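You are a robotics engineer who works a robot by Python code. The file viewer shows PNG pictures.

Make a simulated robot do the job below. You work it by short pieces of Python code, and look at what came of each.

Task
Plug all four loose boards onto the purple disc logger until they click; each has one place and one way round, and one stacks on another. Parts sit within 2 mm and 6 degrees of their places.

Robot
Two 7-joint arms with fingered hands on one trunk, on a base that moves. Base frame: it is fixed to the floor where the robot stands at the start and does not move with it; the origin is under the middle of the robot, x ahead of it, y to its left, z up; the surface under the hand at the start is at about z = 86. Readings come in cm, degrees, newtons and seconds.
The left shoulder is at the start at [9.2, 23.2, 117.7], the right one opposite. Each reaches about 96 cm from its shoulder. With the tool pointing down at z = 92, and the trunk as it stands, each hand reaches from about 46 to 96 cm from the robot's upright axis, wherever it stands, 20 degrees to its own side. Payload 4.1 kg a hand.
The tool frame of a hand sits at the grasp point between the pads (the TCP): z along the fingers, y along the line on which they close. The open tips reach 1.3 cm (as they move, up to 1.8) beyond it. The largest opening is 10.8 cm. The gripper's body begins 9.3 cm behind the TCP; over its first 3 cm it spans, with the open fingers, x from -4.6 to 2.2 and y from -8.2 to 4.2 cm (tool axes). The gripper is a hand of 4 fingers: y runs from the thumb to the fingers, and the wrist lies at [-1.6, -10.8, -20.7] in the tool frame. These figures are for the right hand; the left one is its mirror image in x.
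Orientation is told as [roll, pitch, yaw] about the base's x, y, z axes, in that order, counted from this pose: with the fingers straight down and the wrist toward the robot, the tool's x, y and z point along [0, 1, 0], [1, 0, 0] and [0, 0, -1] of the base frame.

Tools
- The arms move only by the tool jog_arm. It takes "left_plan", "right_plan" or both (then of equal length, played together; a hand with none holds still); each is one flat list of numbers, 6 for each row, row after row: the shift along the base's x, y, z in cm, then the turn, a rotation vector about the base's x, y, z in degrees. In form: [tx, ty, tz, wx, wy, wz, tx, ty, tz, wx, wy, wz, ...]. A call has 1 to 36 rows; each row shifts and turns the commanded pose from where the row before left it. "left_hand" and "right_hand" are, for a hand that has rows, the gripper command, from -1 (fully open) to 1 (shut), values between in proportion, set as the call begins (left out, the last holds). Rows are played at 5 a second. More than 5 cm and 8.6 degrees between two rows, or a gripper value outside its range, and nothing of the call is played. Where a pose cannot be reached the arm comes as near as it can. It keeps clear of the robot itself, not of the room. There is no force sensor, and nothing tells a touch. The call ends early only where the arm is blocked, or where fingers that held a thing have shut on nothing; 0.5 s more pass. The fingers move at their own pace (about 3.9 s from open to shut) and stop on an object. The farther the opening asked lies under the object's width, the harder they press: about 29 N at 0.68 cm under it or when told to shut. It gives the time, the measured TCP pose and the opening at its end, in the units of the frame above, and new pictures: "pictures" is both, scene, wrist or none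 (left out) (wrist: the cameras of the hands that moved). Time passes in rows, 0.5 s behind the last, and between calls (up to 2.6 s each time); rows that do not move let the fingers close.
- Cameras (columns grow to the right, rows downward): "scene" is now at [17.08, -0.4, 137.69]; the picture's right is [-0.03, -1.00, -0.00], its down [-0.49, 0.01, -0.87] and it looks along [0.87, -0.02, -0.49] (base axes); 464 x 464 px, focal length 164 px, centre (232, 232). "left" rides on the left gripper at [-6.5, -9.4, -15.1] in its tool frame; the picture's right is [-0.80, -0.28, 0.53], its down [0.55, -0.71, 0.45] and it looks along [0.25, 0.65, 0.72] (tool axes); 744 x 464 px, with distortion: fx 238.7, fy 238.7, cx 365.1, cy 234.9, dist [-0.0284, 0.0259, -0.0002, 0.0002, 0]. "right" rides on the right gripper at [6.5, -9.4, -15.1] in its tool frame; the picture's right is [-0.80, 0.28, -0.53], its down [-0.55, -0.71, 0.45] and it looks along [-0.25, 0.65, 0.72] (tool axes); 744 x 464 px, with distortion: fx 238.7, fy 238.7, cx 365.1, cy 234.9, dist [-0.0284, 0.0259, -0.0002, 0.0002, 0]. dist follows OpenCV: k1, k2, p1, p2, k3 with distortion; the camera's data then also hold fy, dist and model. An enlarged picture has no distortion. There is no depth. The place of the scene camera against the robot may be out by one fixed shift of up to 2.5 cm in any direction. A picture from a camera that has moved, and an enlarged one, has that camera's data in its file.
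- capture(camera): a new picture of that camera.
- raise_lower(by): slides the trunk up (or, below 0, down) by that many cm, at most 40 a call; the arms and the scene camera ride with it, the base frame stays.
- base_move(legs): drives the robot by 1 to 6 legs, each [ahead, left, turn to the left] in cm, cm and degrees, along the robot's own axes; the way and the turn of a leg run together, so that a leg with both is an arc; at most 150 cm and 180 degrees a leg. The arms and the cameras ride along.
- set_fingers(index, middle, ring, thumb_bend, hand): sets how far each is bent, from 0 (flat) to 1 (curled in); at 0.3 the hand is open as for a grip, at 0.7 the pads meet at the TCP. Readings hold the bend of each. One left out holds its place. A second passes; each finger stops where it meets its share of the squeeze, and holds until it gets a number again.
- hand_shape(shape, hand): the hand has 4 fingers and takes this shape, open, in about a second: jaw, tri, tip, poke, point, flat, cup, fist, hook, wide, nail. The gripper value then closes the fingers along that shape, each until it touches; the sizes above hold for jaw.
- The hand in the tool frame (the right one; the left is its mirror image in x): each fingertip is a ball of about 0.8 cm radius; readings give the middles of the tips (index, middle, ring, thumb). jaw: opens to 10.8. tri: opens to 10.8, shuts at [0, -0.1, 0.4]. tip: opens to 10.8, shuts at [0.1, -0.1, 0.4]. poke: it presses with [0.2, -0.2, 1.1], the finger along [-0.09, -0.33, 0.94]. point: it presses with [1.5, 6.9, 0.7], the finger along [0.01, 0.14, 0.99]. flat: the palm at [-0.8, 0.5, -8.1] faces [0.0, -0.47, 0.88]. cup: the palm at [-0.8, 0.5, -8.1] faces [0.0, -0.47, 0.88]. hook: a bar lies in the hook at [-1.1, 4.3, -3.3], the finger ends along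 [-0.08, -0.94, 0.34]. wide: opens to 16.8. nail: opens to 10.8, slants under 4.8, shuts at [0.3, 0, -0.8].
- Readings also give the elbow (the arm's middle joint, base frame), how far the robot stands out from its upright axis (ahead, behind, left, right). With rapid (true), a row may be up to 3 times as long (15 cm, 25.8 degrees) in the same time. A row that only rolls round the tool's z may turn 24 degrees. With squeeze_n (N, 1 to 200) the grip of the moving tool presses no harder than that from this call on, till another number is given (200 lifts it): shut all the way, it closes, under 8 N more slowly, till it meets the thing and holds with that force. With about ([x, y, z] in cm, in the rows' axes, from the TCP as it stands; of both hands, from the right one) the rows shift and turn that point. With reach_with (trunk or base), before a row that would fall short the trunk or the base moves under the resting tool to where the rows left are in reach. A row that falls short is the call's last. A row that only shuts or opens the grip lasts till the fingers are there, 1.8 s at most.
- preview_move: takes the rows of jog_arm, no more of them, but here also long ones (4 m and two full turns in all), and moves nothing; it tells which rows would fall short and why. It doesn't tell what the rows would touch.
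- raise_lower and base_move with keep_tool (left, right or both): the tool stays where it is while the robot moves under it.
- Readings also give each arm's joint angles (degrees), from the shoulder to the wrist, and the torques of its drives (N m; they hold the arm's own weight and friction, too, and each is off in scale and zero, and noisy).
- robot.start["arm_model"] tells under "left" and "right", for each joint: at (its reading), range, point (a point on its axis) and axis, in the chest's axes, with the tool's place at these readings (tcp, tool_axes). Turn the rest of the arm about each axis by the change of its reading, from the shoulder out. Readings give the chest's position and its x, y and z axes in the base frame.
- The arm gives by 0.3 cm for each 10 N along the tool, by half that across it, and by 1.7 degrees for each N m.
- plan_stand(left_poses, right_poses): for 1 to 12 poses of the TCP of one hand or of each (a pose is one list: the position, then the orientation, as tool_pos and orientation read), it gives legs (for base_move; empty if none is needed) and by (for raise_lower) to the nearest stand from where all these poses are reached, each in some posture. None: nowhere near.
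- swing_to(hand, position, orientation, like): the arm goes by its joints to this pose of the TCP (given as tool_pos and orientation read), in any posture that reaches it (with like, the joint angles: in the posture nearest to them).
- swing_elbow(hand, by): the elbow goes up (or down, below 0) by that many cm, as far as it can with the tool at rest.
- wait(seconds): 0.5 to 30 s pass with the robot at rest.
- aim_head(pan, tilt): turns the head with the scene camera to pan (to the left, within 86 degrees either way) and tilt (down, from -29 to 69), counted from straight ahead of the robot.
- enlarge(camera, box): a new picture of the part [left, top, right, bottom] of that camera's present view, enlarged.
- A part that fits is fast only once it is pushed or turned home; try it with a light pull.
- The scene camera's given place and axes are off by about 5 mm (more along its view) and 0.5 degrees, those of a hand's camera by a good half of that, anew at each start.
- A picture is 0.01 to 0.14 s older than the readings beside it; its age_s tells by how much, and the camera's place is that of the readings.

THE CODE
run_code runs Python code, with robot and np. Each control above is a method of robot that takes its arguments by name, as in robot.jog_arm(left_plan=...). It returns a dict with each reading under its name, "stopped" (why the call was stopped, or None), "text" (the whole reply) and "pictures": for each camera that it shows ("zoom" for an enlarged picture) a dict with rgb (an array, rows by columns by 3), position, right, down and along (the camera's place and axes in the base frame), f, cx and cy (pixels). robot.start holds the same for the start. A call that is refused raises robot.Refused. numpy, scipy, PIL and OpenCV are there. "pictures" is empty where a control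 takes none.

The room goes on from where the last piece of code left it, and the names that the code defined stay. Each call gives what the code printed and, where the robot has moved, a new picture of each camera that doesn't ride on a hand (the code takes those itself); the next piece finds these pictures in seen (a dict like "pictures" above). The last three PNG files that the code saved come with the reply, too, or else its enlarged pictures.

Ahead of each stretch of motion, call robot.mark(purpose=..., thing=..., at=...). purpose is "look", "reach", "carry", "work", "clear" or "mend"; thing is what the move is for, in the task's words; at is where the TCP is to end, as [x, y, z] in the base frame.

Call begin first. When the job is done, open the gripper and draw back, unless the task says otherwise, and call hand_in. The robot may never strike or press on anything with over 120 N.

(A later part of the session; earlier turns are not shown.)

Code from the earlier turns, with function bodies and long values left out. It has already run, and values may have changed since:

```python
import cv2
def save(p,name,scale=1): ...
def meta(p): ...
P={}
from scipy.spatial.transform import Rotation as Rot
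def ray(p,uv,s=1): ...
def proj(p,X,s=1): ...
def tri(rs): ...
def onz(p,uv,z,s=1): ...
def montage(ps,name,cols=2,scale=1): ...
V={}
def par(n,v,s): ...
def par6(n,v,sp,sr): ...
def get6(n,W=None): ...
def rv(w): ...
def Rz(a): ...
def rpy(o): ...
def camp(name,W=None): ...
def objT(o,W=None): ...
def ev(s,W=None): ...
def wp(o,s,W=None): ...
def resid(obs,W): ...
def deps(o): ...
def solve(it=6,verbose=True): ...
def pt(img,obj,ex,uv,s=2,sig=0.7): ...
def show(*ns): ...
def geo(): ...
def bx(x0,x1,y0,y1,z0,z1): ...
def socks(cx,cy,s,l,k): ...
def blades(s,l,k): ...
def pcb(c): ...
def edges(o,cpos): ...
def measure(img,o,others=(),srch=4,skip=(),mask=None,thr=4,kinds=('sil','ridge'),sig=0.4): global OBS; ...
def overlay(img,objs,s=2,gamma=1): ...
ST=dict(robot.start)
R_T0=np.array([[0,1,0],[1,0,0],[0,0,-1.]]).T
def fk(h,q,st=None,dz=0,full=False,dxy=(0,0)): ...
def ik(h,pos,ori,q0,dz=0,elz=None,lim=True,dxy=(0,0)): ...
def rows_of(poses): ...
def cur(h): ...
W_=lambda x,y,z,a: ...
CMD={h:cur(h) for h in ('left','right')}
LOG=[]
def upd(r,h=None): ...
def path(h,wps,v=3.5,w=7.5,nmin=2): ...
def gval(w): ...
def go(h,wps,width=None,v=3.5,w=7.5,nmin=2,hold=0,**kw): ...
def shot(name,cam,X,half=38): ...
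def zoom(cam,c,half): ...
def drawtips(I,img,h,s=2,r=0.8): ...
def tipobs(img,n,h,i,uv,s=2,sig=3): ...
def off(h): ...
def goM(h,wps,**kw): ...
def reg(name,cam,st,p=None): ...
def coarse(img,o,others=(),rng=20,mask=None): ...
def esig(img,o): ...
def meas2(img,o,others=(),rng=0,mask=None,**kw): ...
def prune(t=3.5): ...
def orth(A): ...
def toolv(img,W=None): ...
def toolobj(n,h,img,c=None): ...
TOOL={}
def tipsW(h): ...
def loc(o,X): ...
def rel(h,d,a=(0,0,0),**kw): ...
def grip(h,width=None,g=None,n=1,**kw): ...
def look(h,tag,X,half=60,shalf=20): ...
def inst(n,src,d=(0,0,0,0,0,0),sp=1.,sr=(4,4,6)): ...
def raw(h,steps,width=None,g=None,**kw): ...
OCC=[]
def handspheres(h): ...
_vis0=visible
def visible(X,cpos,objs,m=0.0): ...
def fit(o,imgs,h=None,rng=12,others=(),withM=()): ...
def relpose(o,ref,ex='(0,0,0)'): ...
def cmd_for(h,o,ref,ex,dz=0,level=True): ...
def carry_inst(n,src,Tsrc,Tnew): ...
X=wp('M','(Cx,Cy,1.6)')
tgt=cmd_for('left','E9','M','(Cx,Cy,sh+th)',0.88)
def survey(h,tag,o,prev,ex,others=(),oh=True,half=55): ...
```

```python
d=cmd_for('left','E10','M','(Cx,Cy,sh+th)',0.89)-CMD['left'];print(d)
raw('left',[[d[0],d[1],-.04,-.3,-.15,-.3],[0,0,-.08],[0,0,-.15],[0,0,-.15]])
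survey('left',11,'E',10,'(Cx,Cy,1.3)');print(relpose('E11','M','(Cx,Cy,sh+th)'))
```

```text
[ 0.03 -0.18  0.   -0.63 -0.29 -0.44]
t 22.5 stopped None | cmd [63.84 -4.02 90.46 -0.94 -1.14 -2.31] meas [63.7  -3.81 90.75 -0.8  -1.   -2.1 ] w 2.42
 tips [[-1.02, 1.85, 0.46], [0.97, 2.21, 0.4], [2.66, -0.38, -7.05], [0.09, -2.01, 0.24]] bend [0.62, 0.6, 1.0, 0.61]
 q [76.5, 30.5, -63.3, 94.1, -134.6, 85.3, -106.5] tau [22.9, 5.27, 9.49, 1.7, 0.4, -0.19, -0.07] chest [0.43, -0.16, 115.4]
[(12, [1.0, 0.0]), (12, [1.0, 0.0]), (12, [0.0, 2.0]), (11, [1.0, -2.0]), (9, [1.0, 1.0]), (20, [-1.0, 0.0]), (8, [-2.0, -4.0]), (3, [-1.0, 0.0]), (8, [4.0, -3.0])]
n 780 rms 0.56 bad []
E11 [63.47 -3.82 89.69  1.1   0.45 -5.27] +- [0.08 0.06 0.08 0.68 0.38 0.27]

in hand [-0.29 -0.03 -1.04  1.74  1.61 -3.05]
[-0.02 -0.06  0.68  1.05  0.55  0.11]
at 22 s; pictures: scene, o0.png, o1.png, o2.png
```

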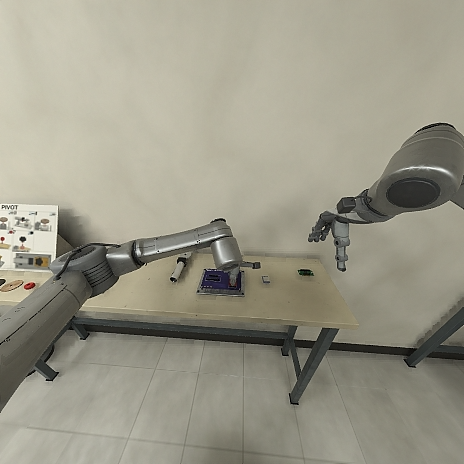

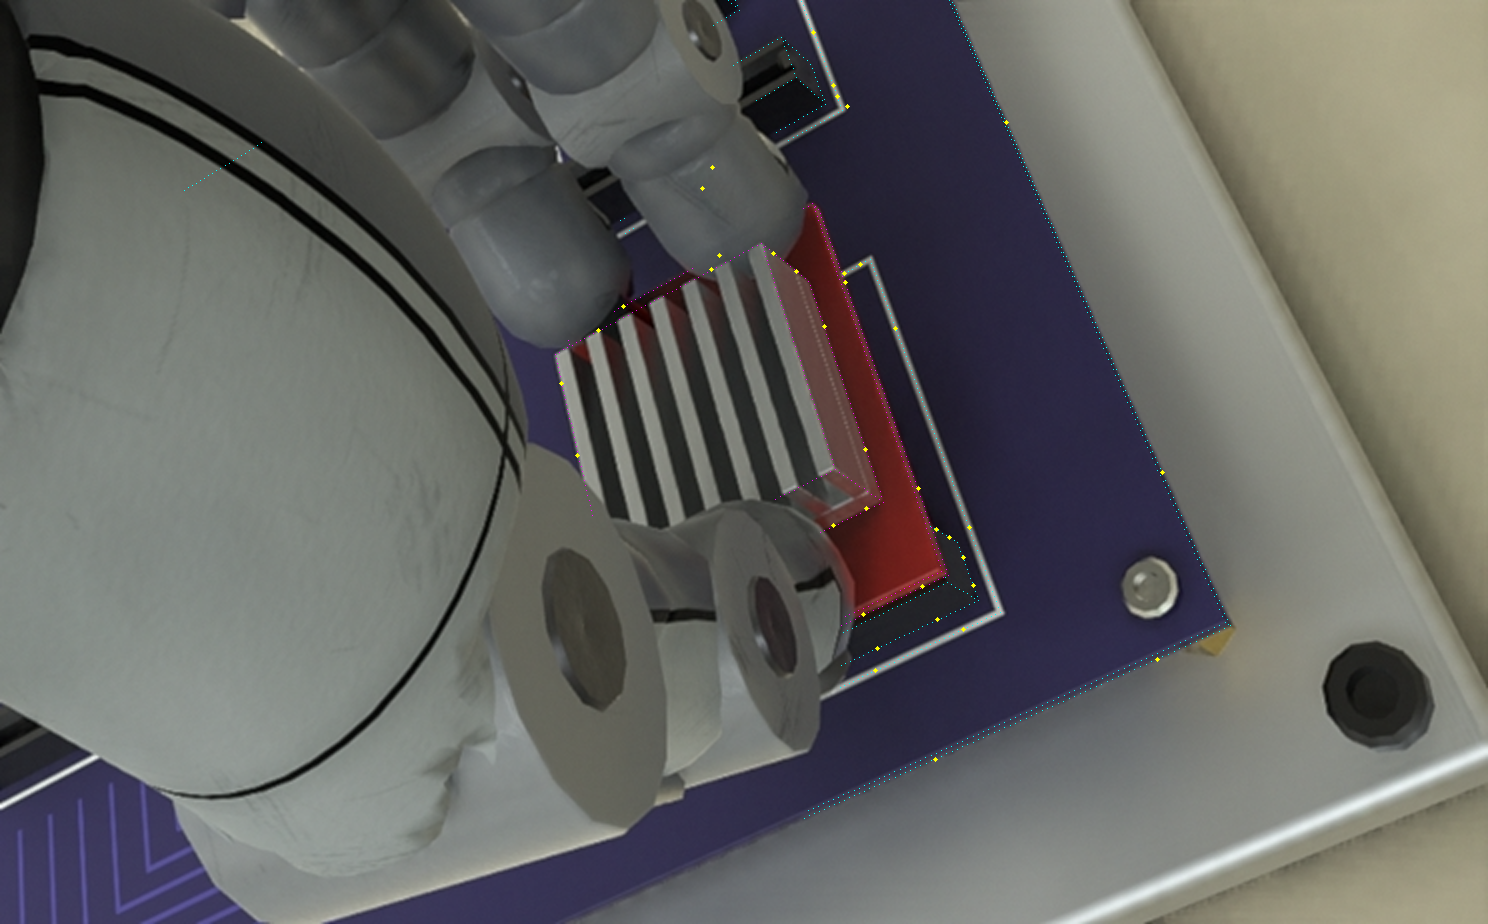

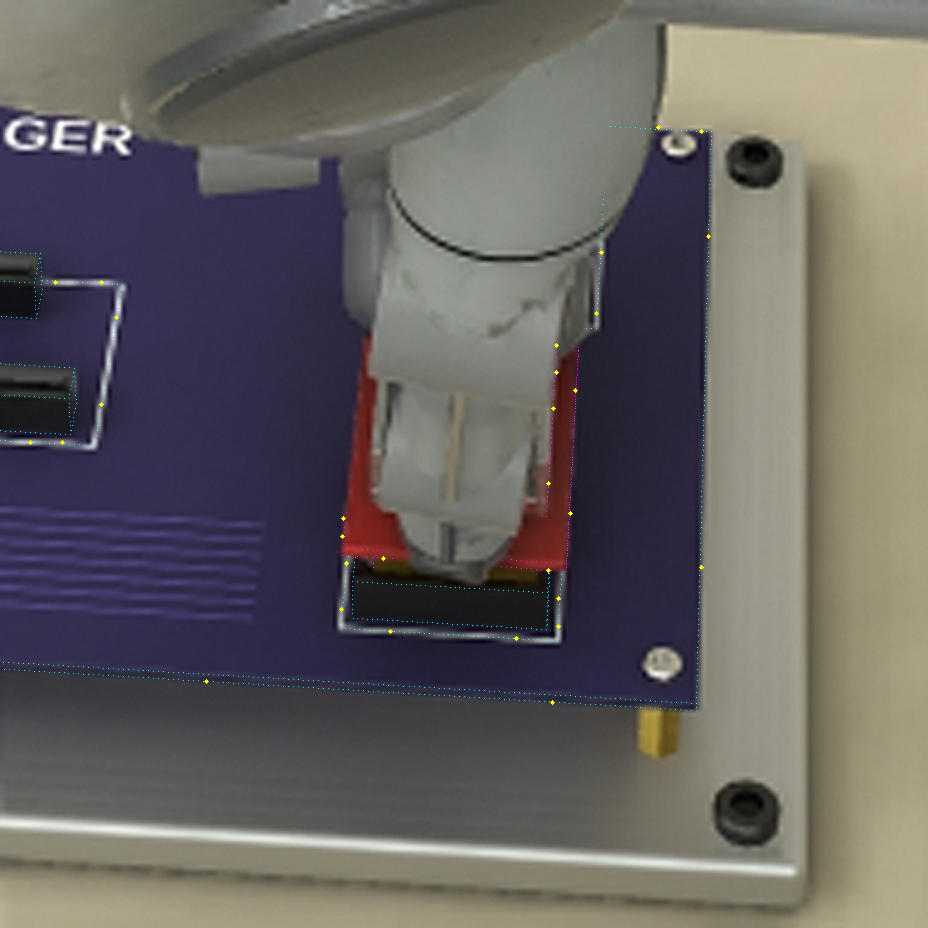

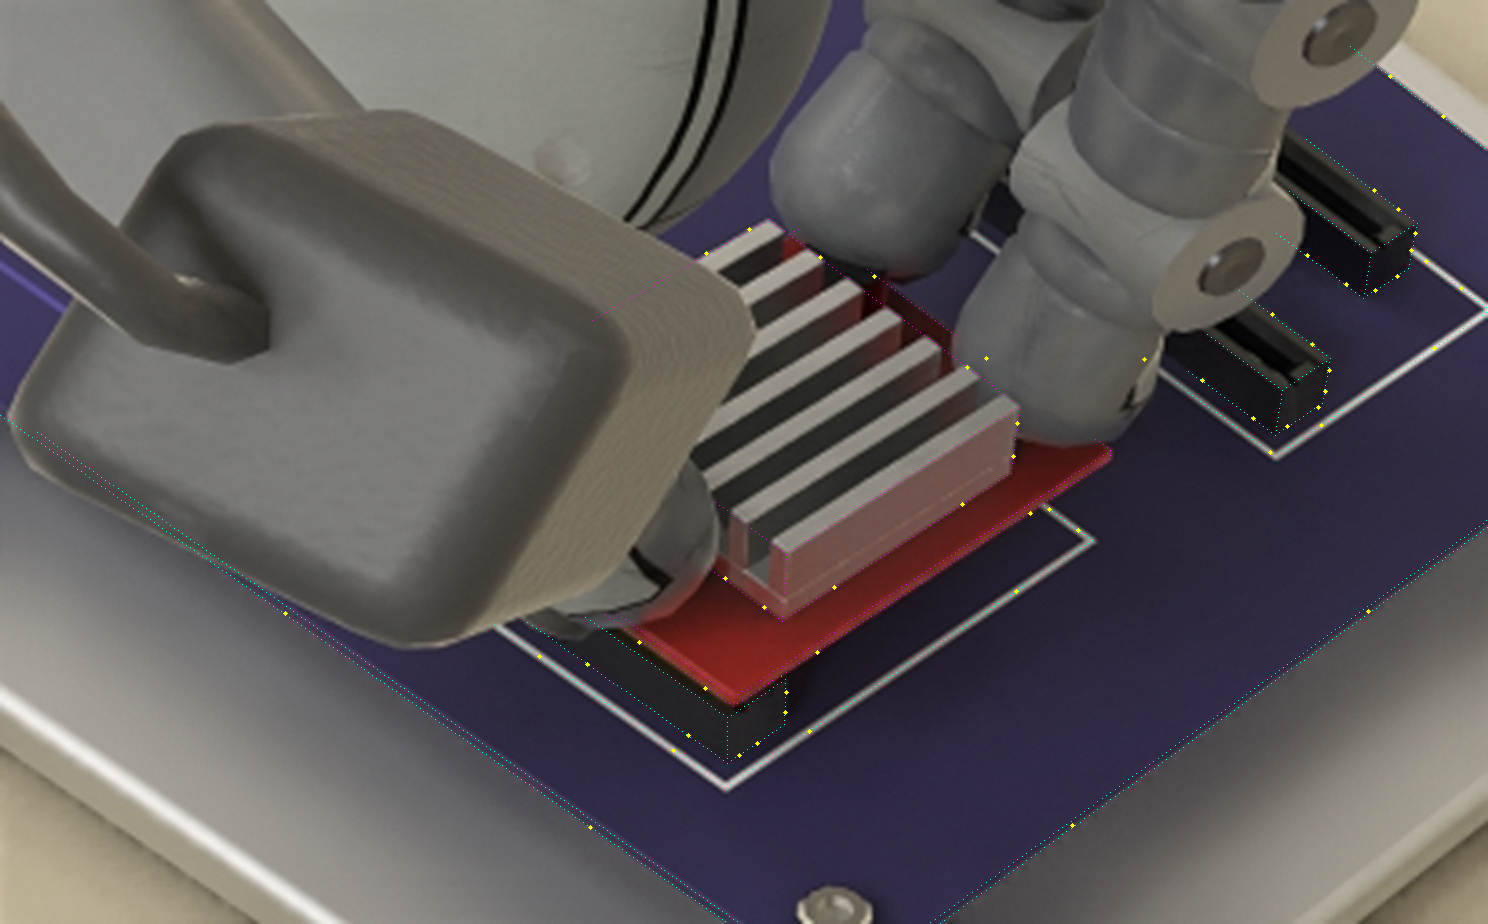

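```python
def force(h,ref,lg=None):
    lg=lg or LOG[-1];p,Rt,pts,axs=fk(h,lg[h+'_joint angles'],lg,full=True)
    J=np.cross(axs,(p-[0,0,1.5]-pts)/100);dt=np.array(lg[h+'_joint torques'])-np.mean([LOG[i][h+'_joint torques'] for i in np.atleast_1d(ref)],0)
    w=1/np.array([.35,.35,.2,.15,.08,.08,.08]);return np.linalg.lstsq(-J*w[:,None],dt*w,rcond=None)[0]
FREF=[len(LOG)-2];print(force('left',FREF))
def crop(img,X,hw,s,gamma=.5,gain=1):
    uv=proj(camp(img),X);I=np.asarray(P[img]['rgb']);u,v=int(uv[0]),int(uv[1])
    Cc=I[max(0,v-hw):v+hw,max(0,u-int(hw*1.5)):u+int(hw*1.5)]
    return cv2.resize(np.clip(gain*255*(Cc/255.)**gamma,0,255).astype(np.uint8),None,fx=s,fy=s,interpolation=cv2.INTER_CUBIC)
save(crop('L9',wp('M','(Cx-Cs,Cy-.5,sh)'),50,9,gain=1.6),'o0.png')
save(crop('R9',wp('M','(Bx-Bs,By-1,sh)'),50,9,gain=1.6),'o1.png')
montage([crop(n,wp('M','(Cx-Cs,Cy,sh)'),45,5,gain=1.4) for n in ('S9','S10','S11')],'o2.png')
```

```text
[0.09 1.3  5.01]
at 22 s; pictures: o0.png, o1.png, o2.png
```

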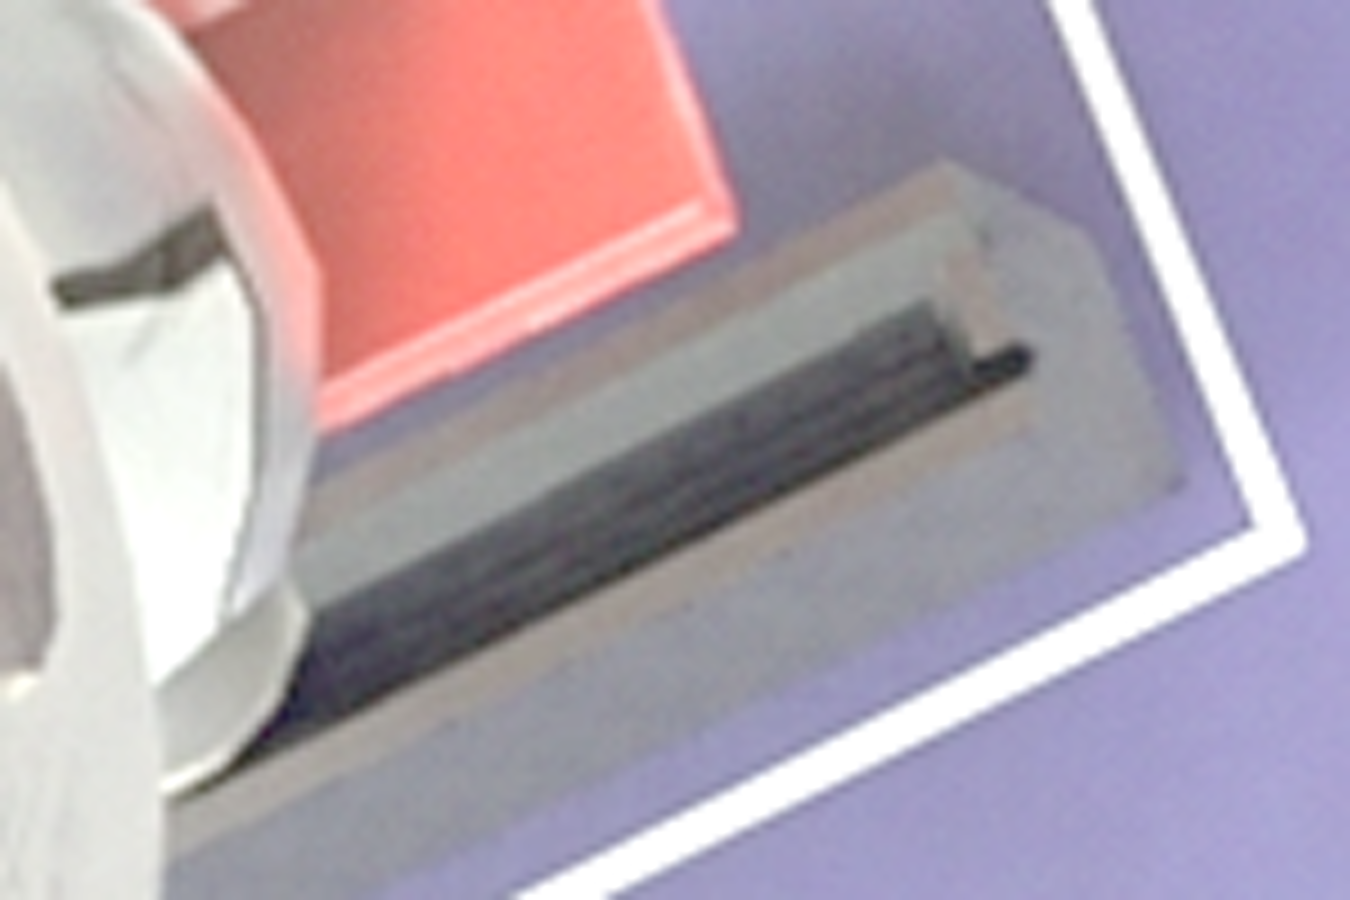

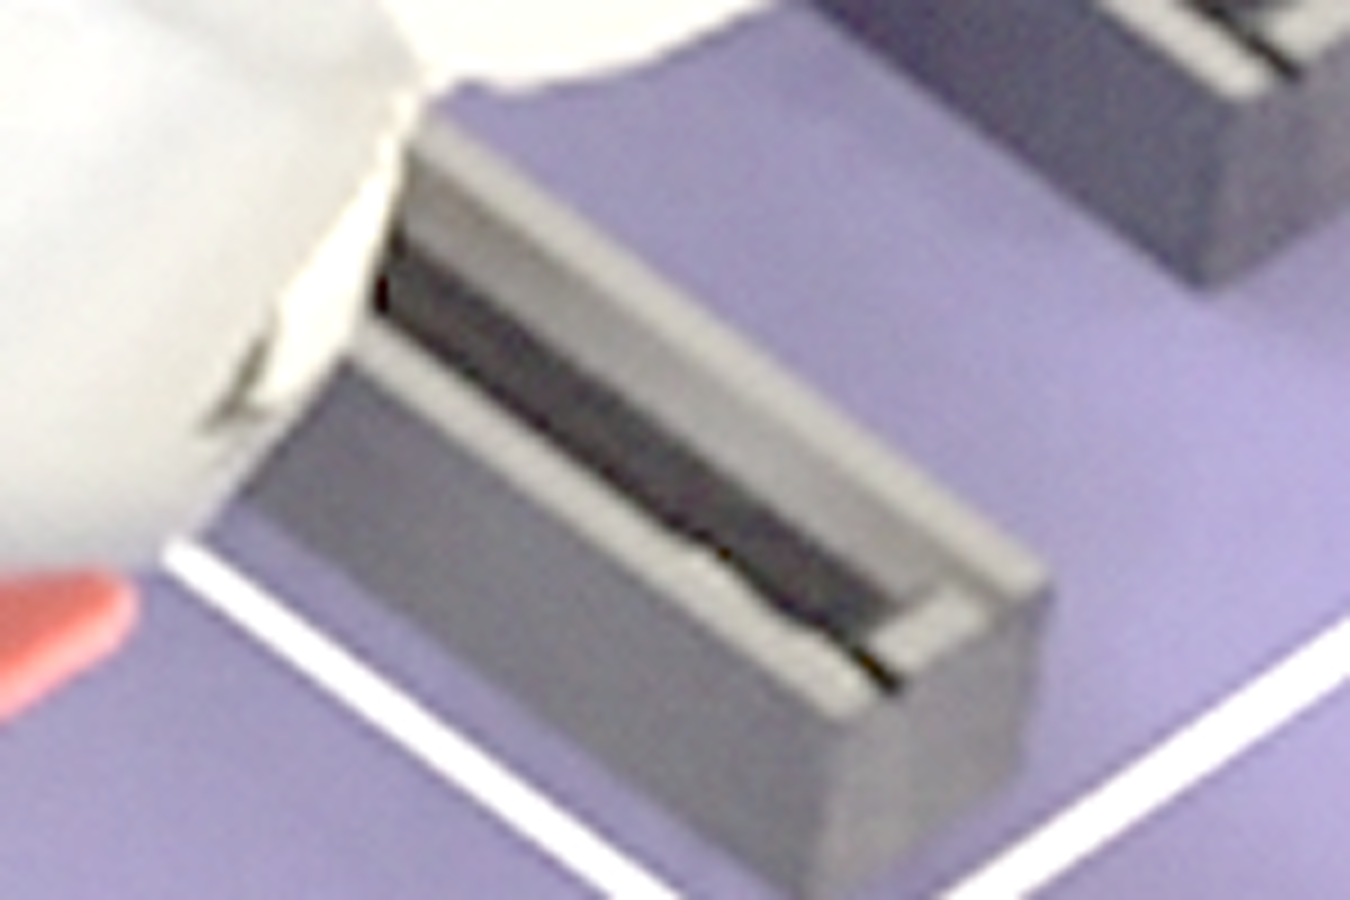

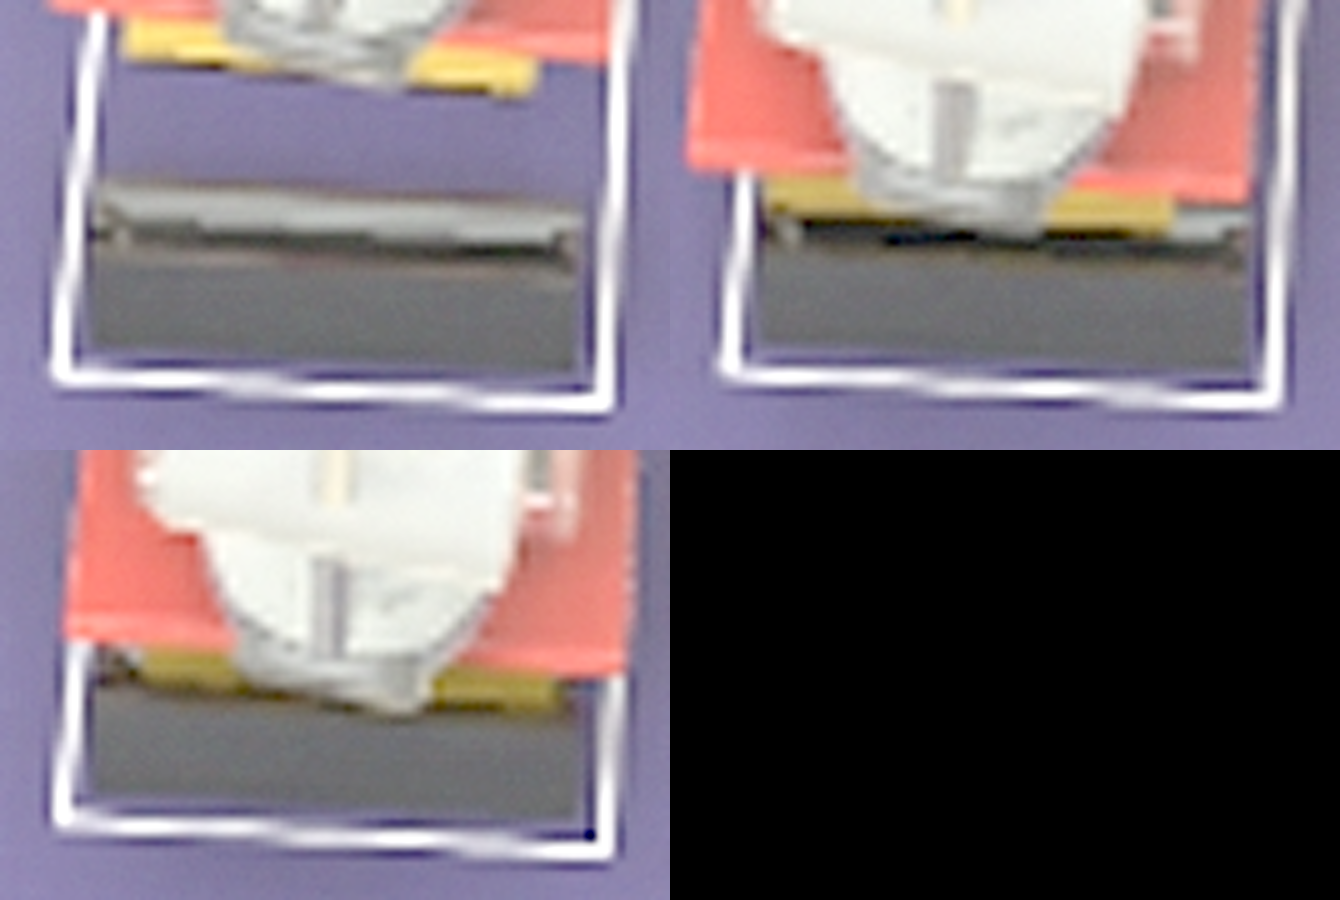

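```python
robot.mark(purpose='work',thing='red board',at=[63.8,-3.7,90.05])
raw('left',[[.02,.06,.05],[.01,.05,0],[0,0,-.1]])
print(force('left',FREF))
survey('left',12,'E',11,'(Cx,Cy,1.3)');print(relpose('E12','M','(Cx,Cy,sh+th)'))
```

```text
t 23.6 stopped None | cmd [63.87 -3.91 90.41 -0.94 -1.14 -2.31] meas [63.74 -3.79 90.74 -0.9  -1.   -2.1 ] w 2.4
 tips [[-1.07, 1.73, 0.44], [0.99, 2.16, 0.44], [2.66, -0.38, -7.05], [0.09, -2.01, 0.24]] bend [0.62, 0.6, 1.0, 0.61]
 q [76.4, 30.7, -63.3, 94.1, -134.5, 85.1, -106.6] tau [22.46, 7.73, 9.38, 1.29, 0.01, 0.37, -0.2] chest [0.43, -0.2, 115.39]
[-0.33 -1.57  4.2 ]
[(12, [-1.0, -1.0]), (12, [0.0, 0.0]), (12, [0.0, 2.0]), (13, [-3.0, -4.0]), (9, [1.0, 1.0]), (19, [1.0, 1.0]), (8, [-2.0, -1.0]), (5, [-1.0, 1.0]), (8, [-1.0, -1.0])]
n 875 rms 0.56 bad []
E12 [63.5  -3.79 89.66  0.82  0.58 -5.24] +- [0.07 0.06 0.07 0.7  0.38 0.27]

in hand [-0.32 -0.02 -1.07  1.61  1.65 -2.99]
[-0.   -0.04  0.65  0.76  0.65  0.13]
at 24 s; pictures: scene, o0.png, o1.png, o2.png
```

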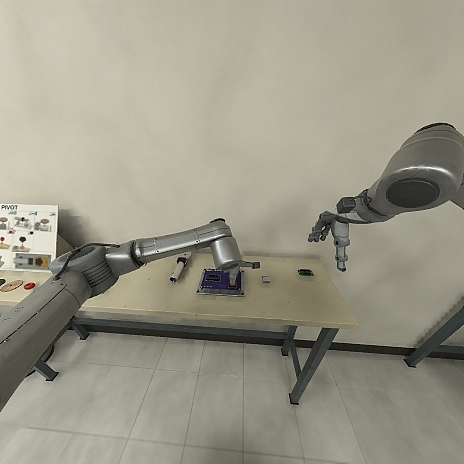

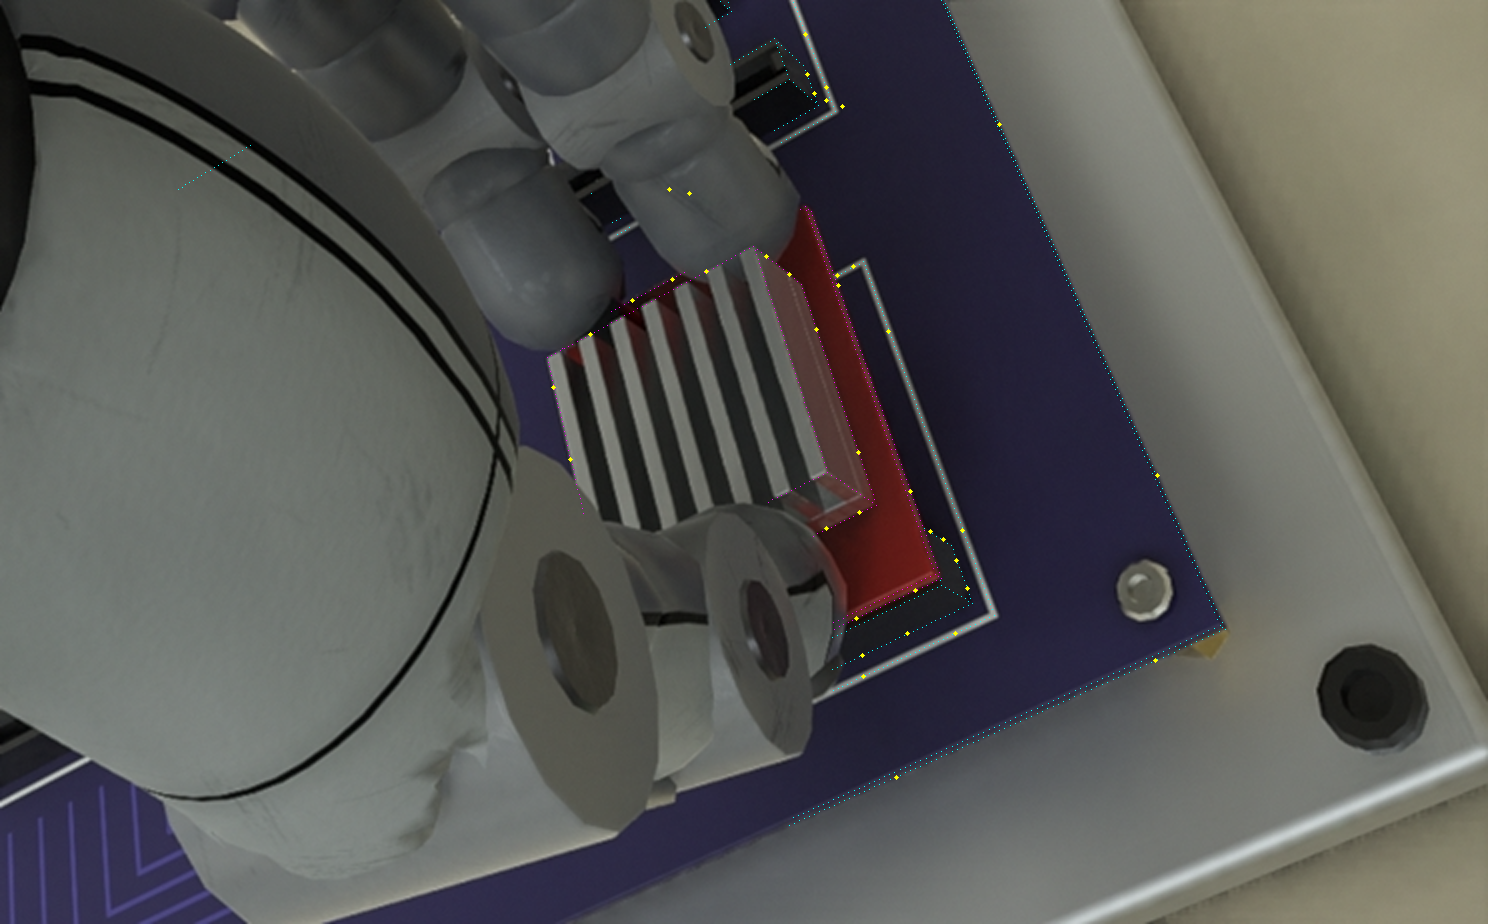

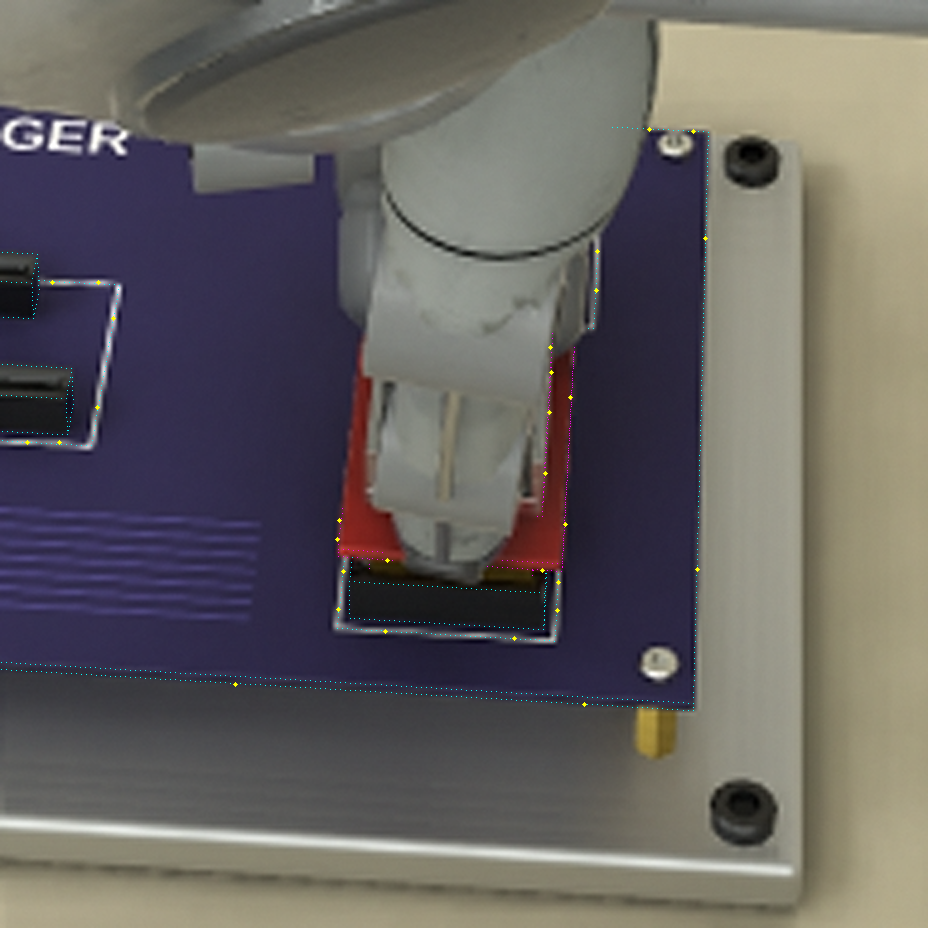

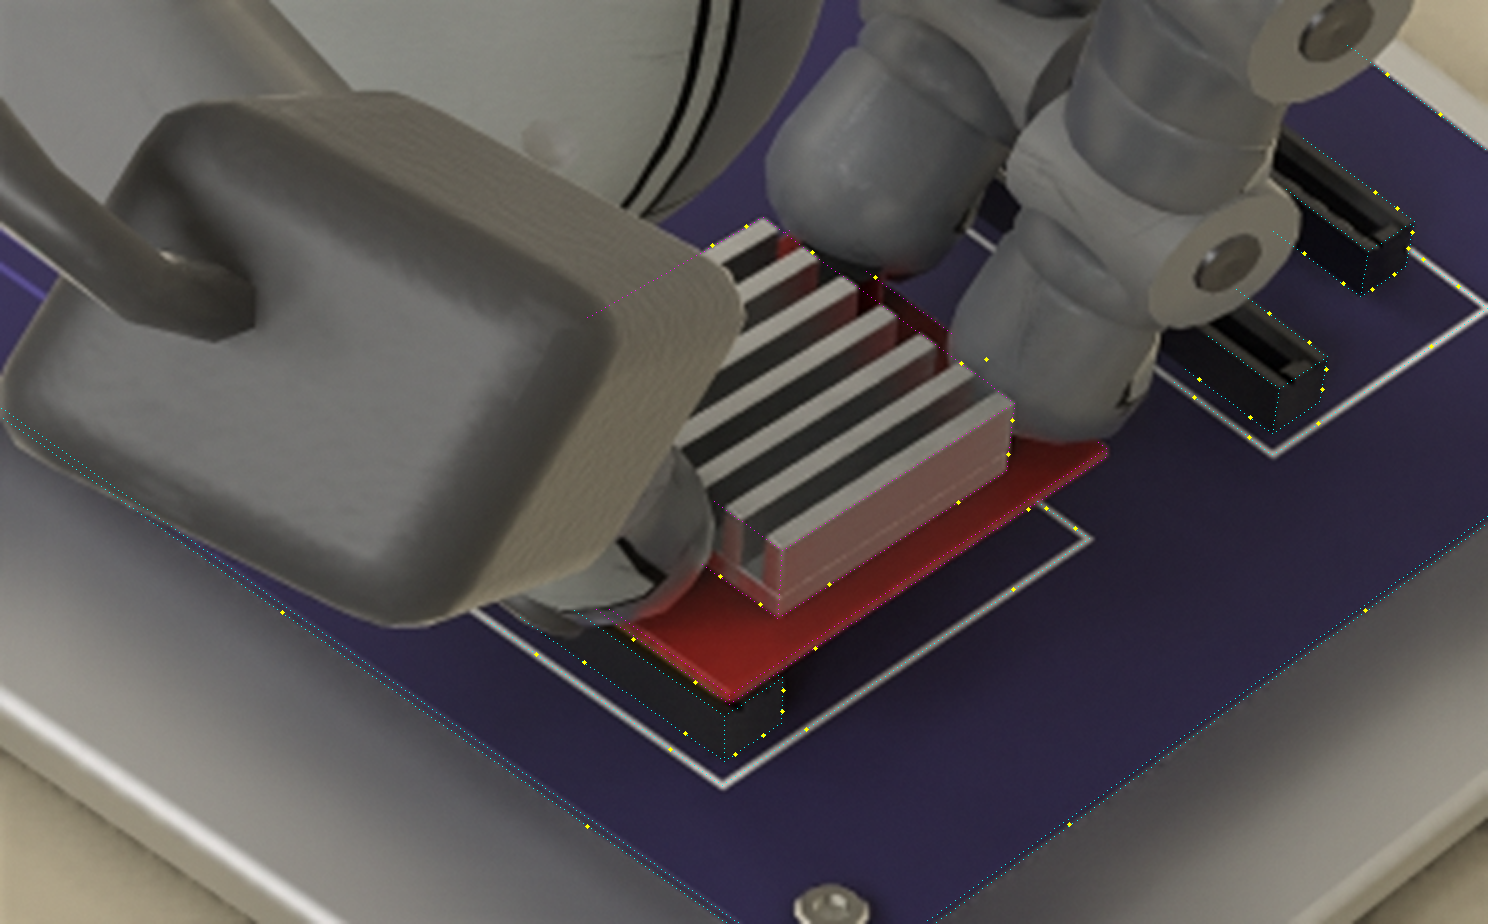

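```python
raw('left',[[0,.04,-.05],[0,0,-.1],[0,0,-.1]])
print(force('left',FREF))
survey('left',13,'E',12,'(Cx,Cy,1.3)');print(relpose('E13','M','(Cx,Cy,sh+th)'))
```

```text
t 24.7 stopped None | cmd [63.87 -3.87 90.16 -0.94 -1.14 -2.31] meas [63.72 -3.69 90.59 -0.9  -1.1  -2.2 ] w 2.4
 tips [[-1.07, 1.73, 0.44], [0.99, 2.16, 0.44], [2.66, -0.38, -7.05], [0.09, -2.01, 0.24]] bend [0.62, 0.6, 1.0, 0.61]
 q [76.3, 30.7, -63.4, 94.2, -134.7, 84.9, -106.5] tau [21.39, 6.61, 8.68, 1.19, 0.23, 0.55, -0.22] chest [0.41, -0.19, 115.39]
[ 0.16 -1.52  6.09]
[(11, [1.0, -2.0]), (12, [1.0, 1.0]), (12, [0.0, 2.0]), (12, [1.0, -6.0]), (9, [1.0, 1.0]), (17, [0.0, 2.0]), (8, [0.0, -5.0]), (5, [2.0, -1.0]), (8, [6.0, -2.0])]
n 971 rms 0.57 bad []
E13 [63.49 -3.76 89.55  0.48  0.48 -5.37] +- [0.07 0.06 0.07 0.71 0.37 0.27]

in hand [-0.31 -0.02 -1.07  1.24  1.6  -3.12]
[-0.01 -0.01  0.53  0.42  0.52 -0.01]
at 25 s; pictures: scene, o0.png, o1.png, o2.png
```

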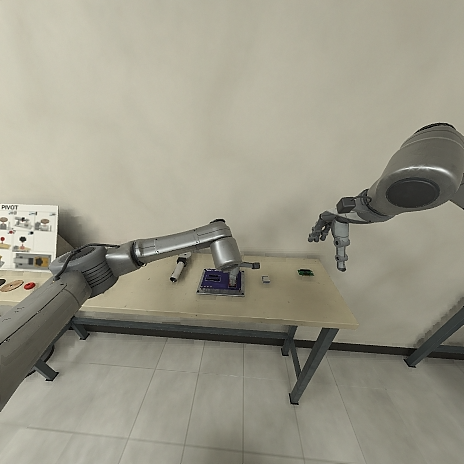

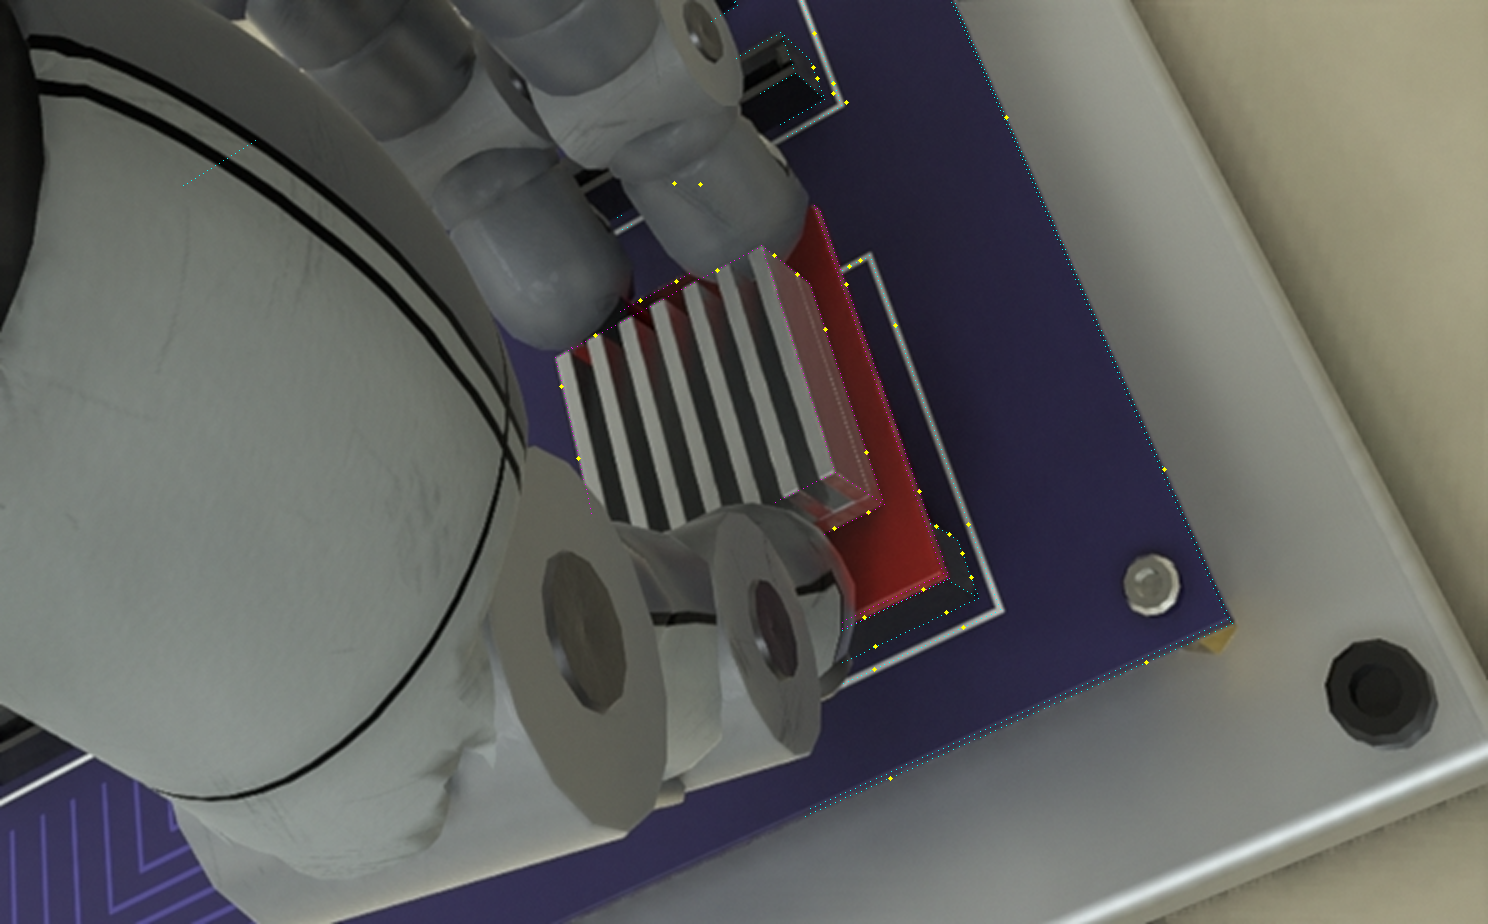

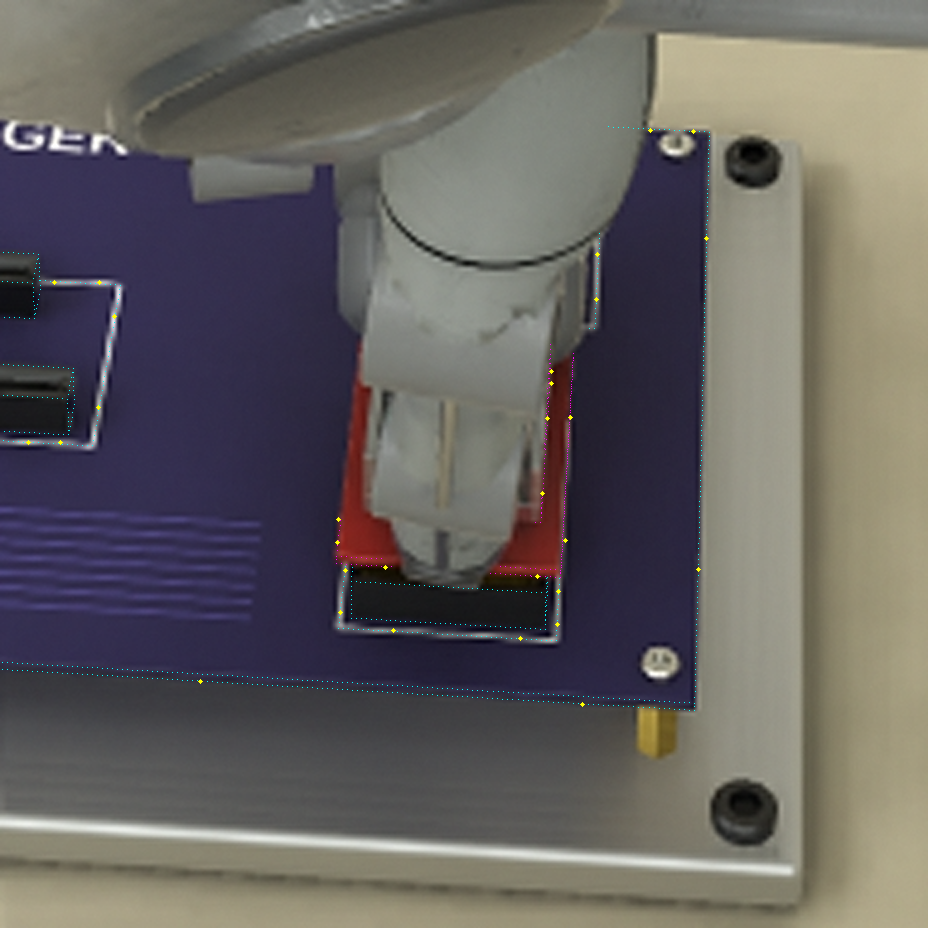

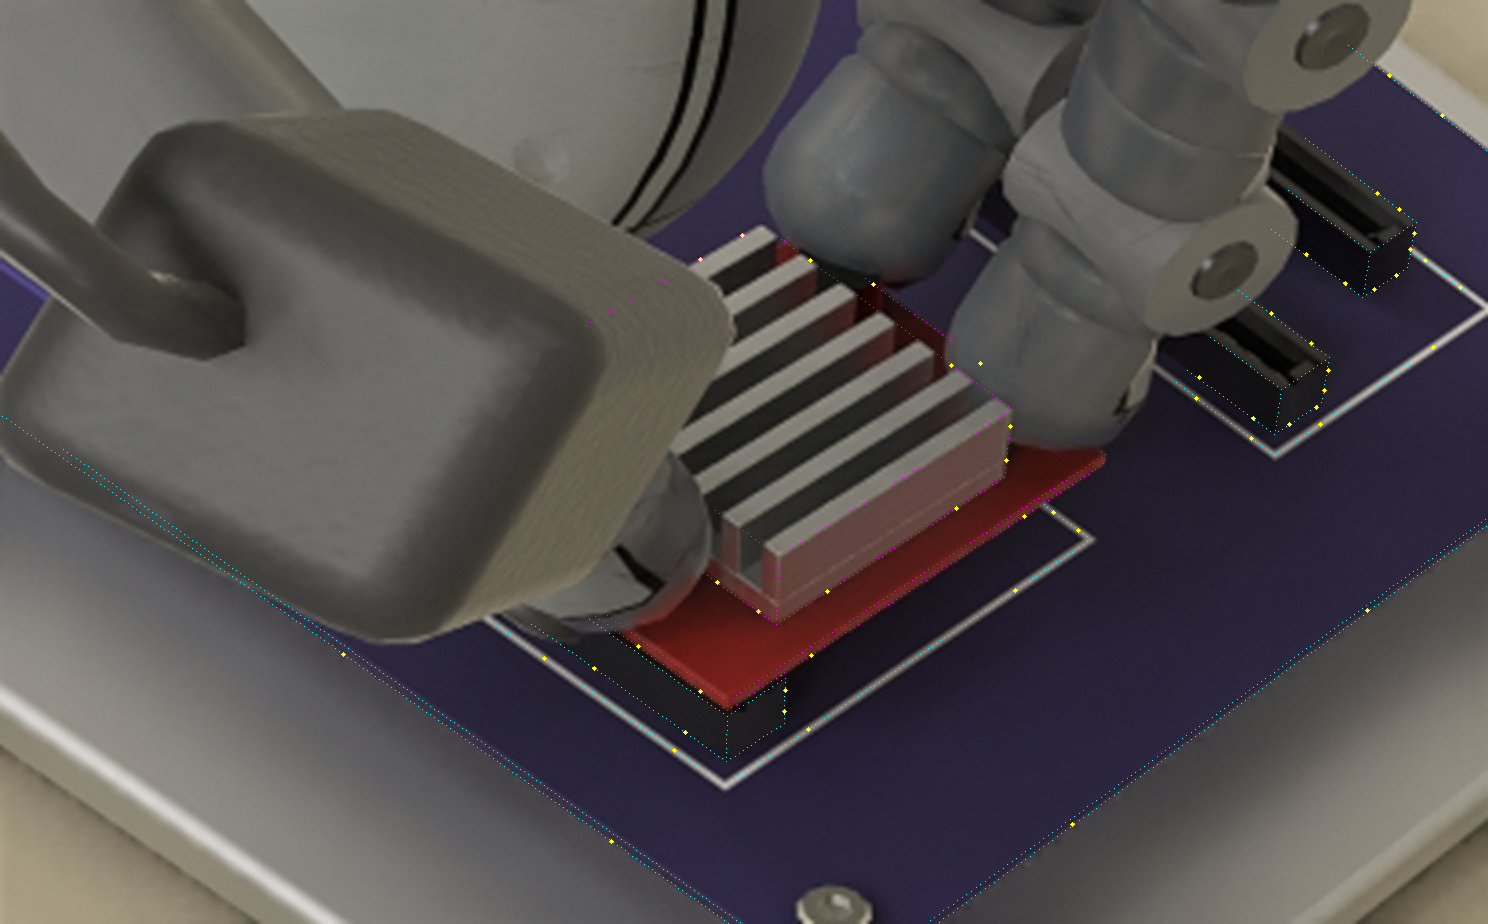

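```python
raw('left',[[0,-.02,-.2],[0,0,-.25],[0,0,-.25],[0,0,-.2]],squeeze_n=13)
print(force('left',FREF))
survey('left',14,'E',13,'(Cx,Cy,1.3)');print(relpose('E14','M','(Cx,Cy,sh+th)'))
```

```text
t 26.0 stopped None | cmd [63.87 -3.89 89.26 -0.94 -1.14 -2.31] meas [63.81 -3.71 90.37 -1.2  -1.5  -2.3 ] w 2.38
 tips [[-1.02, 1.67, 0.55], [0.99, 2.16, 0.44], [2.66, -0.38, -7.05], [0.09, -2.01, 0.24]] bend [0.63, 0.6, 1.0, 0.61]
 q [75.9, 30.7, -63.7, 94.2, -135.2, 84.3, -106.2] tau [16.17, 5.94, 4.94, 0.77, 0.78, 0.66, -0.3] chest [0.23, -0.16, 115.5]
[-0.03 -0.39 15.65]
[(11, [-2.0, -3.0]), (12, [1.0, 1.0]), (13, [1.0, 0.0]), (9, [-4.0, -7.0]), (9, [1.0, 2.0]), (19, [2.0, -6.0]), (8, [3.0, 0.0]), (5, [1.0, 3.0]), (8, [1.0, 4.0])]
n 1060 rms 0.57 bad []
E14 [63.5  -3.76 89.24  1.27  0.21 -5.17] +- [0.07 0.06 0.07 0.72 0.39 0.28]

in hand [-0.34 -0.02 -1.01  2.34  1.84 -2.83]
[-0.02 -0.01  0.21  1.25  0.32  0.17]
at 26 s; pictures: scene, o0.png, o1.png, o2.png
```

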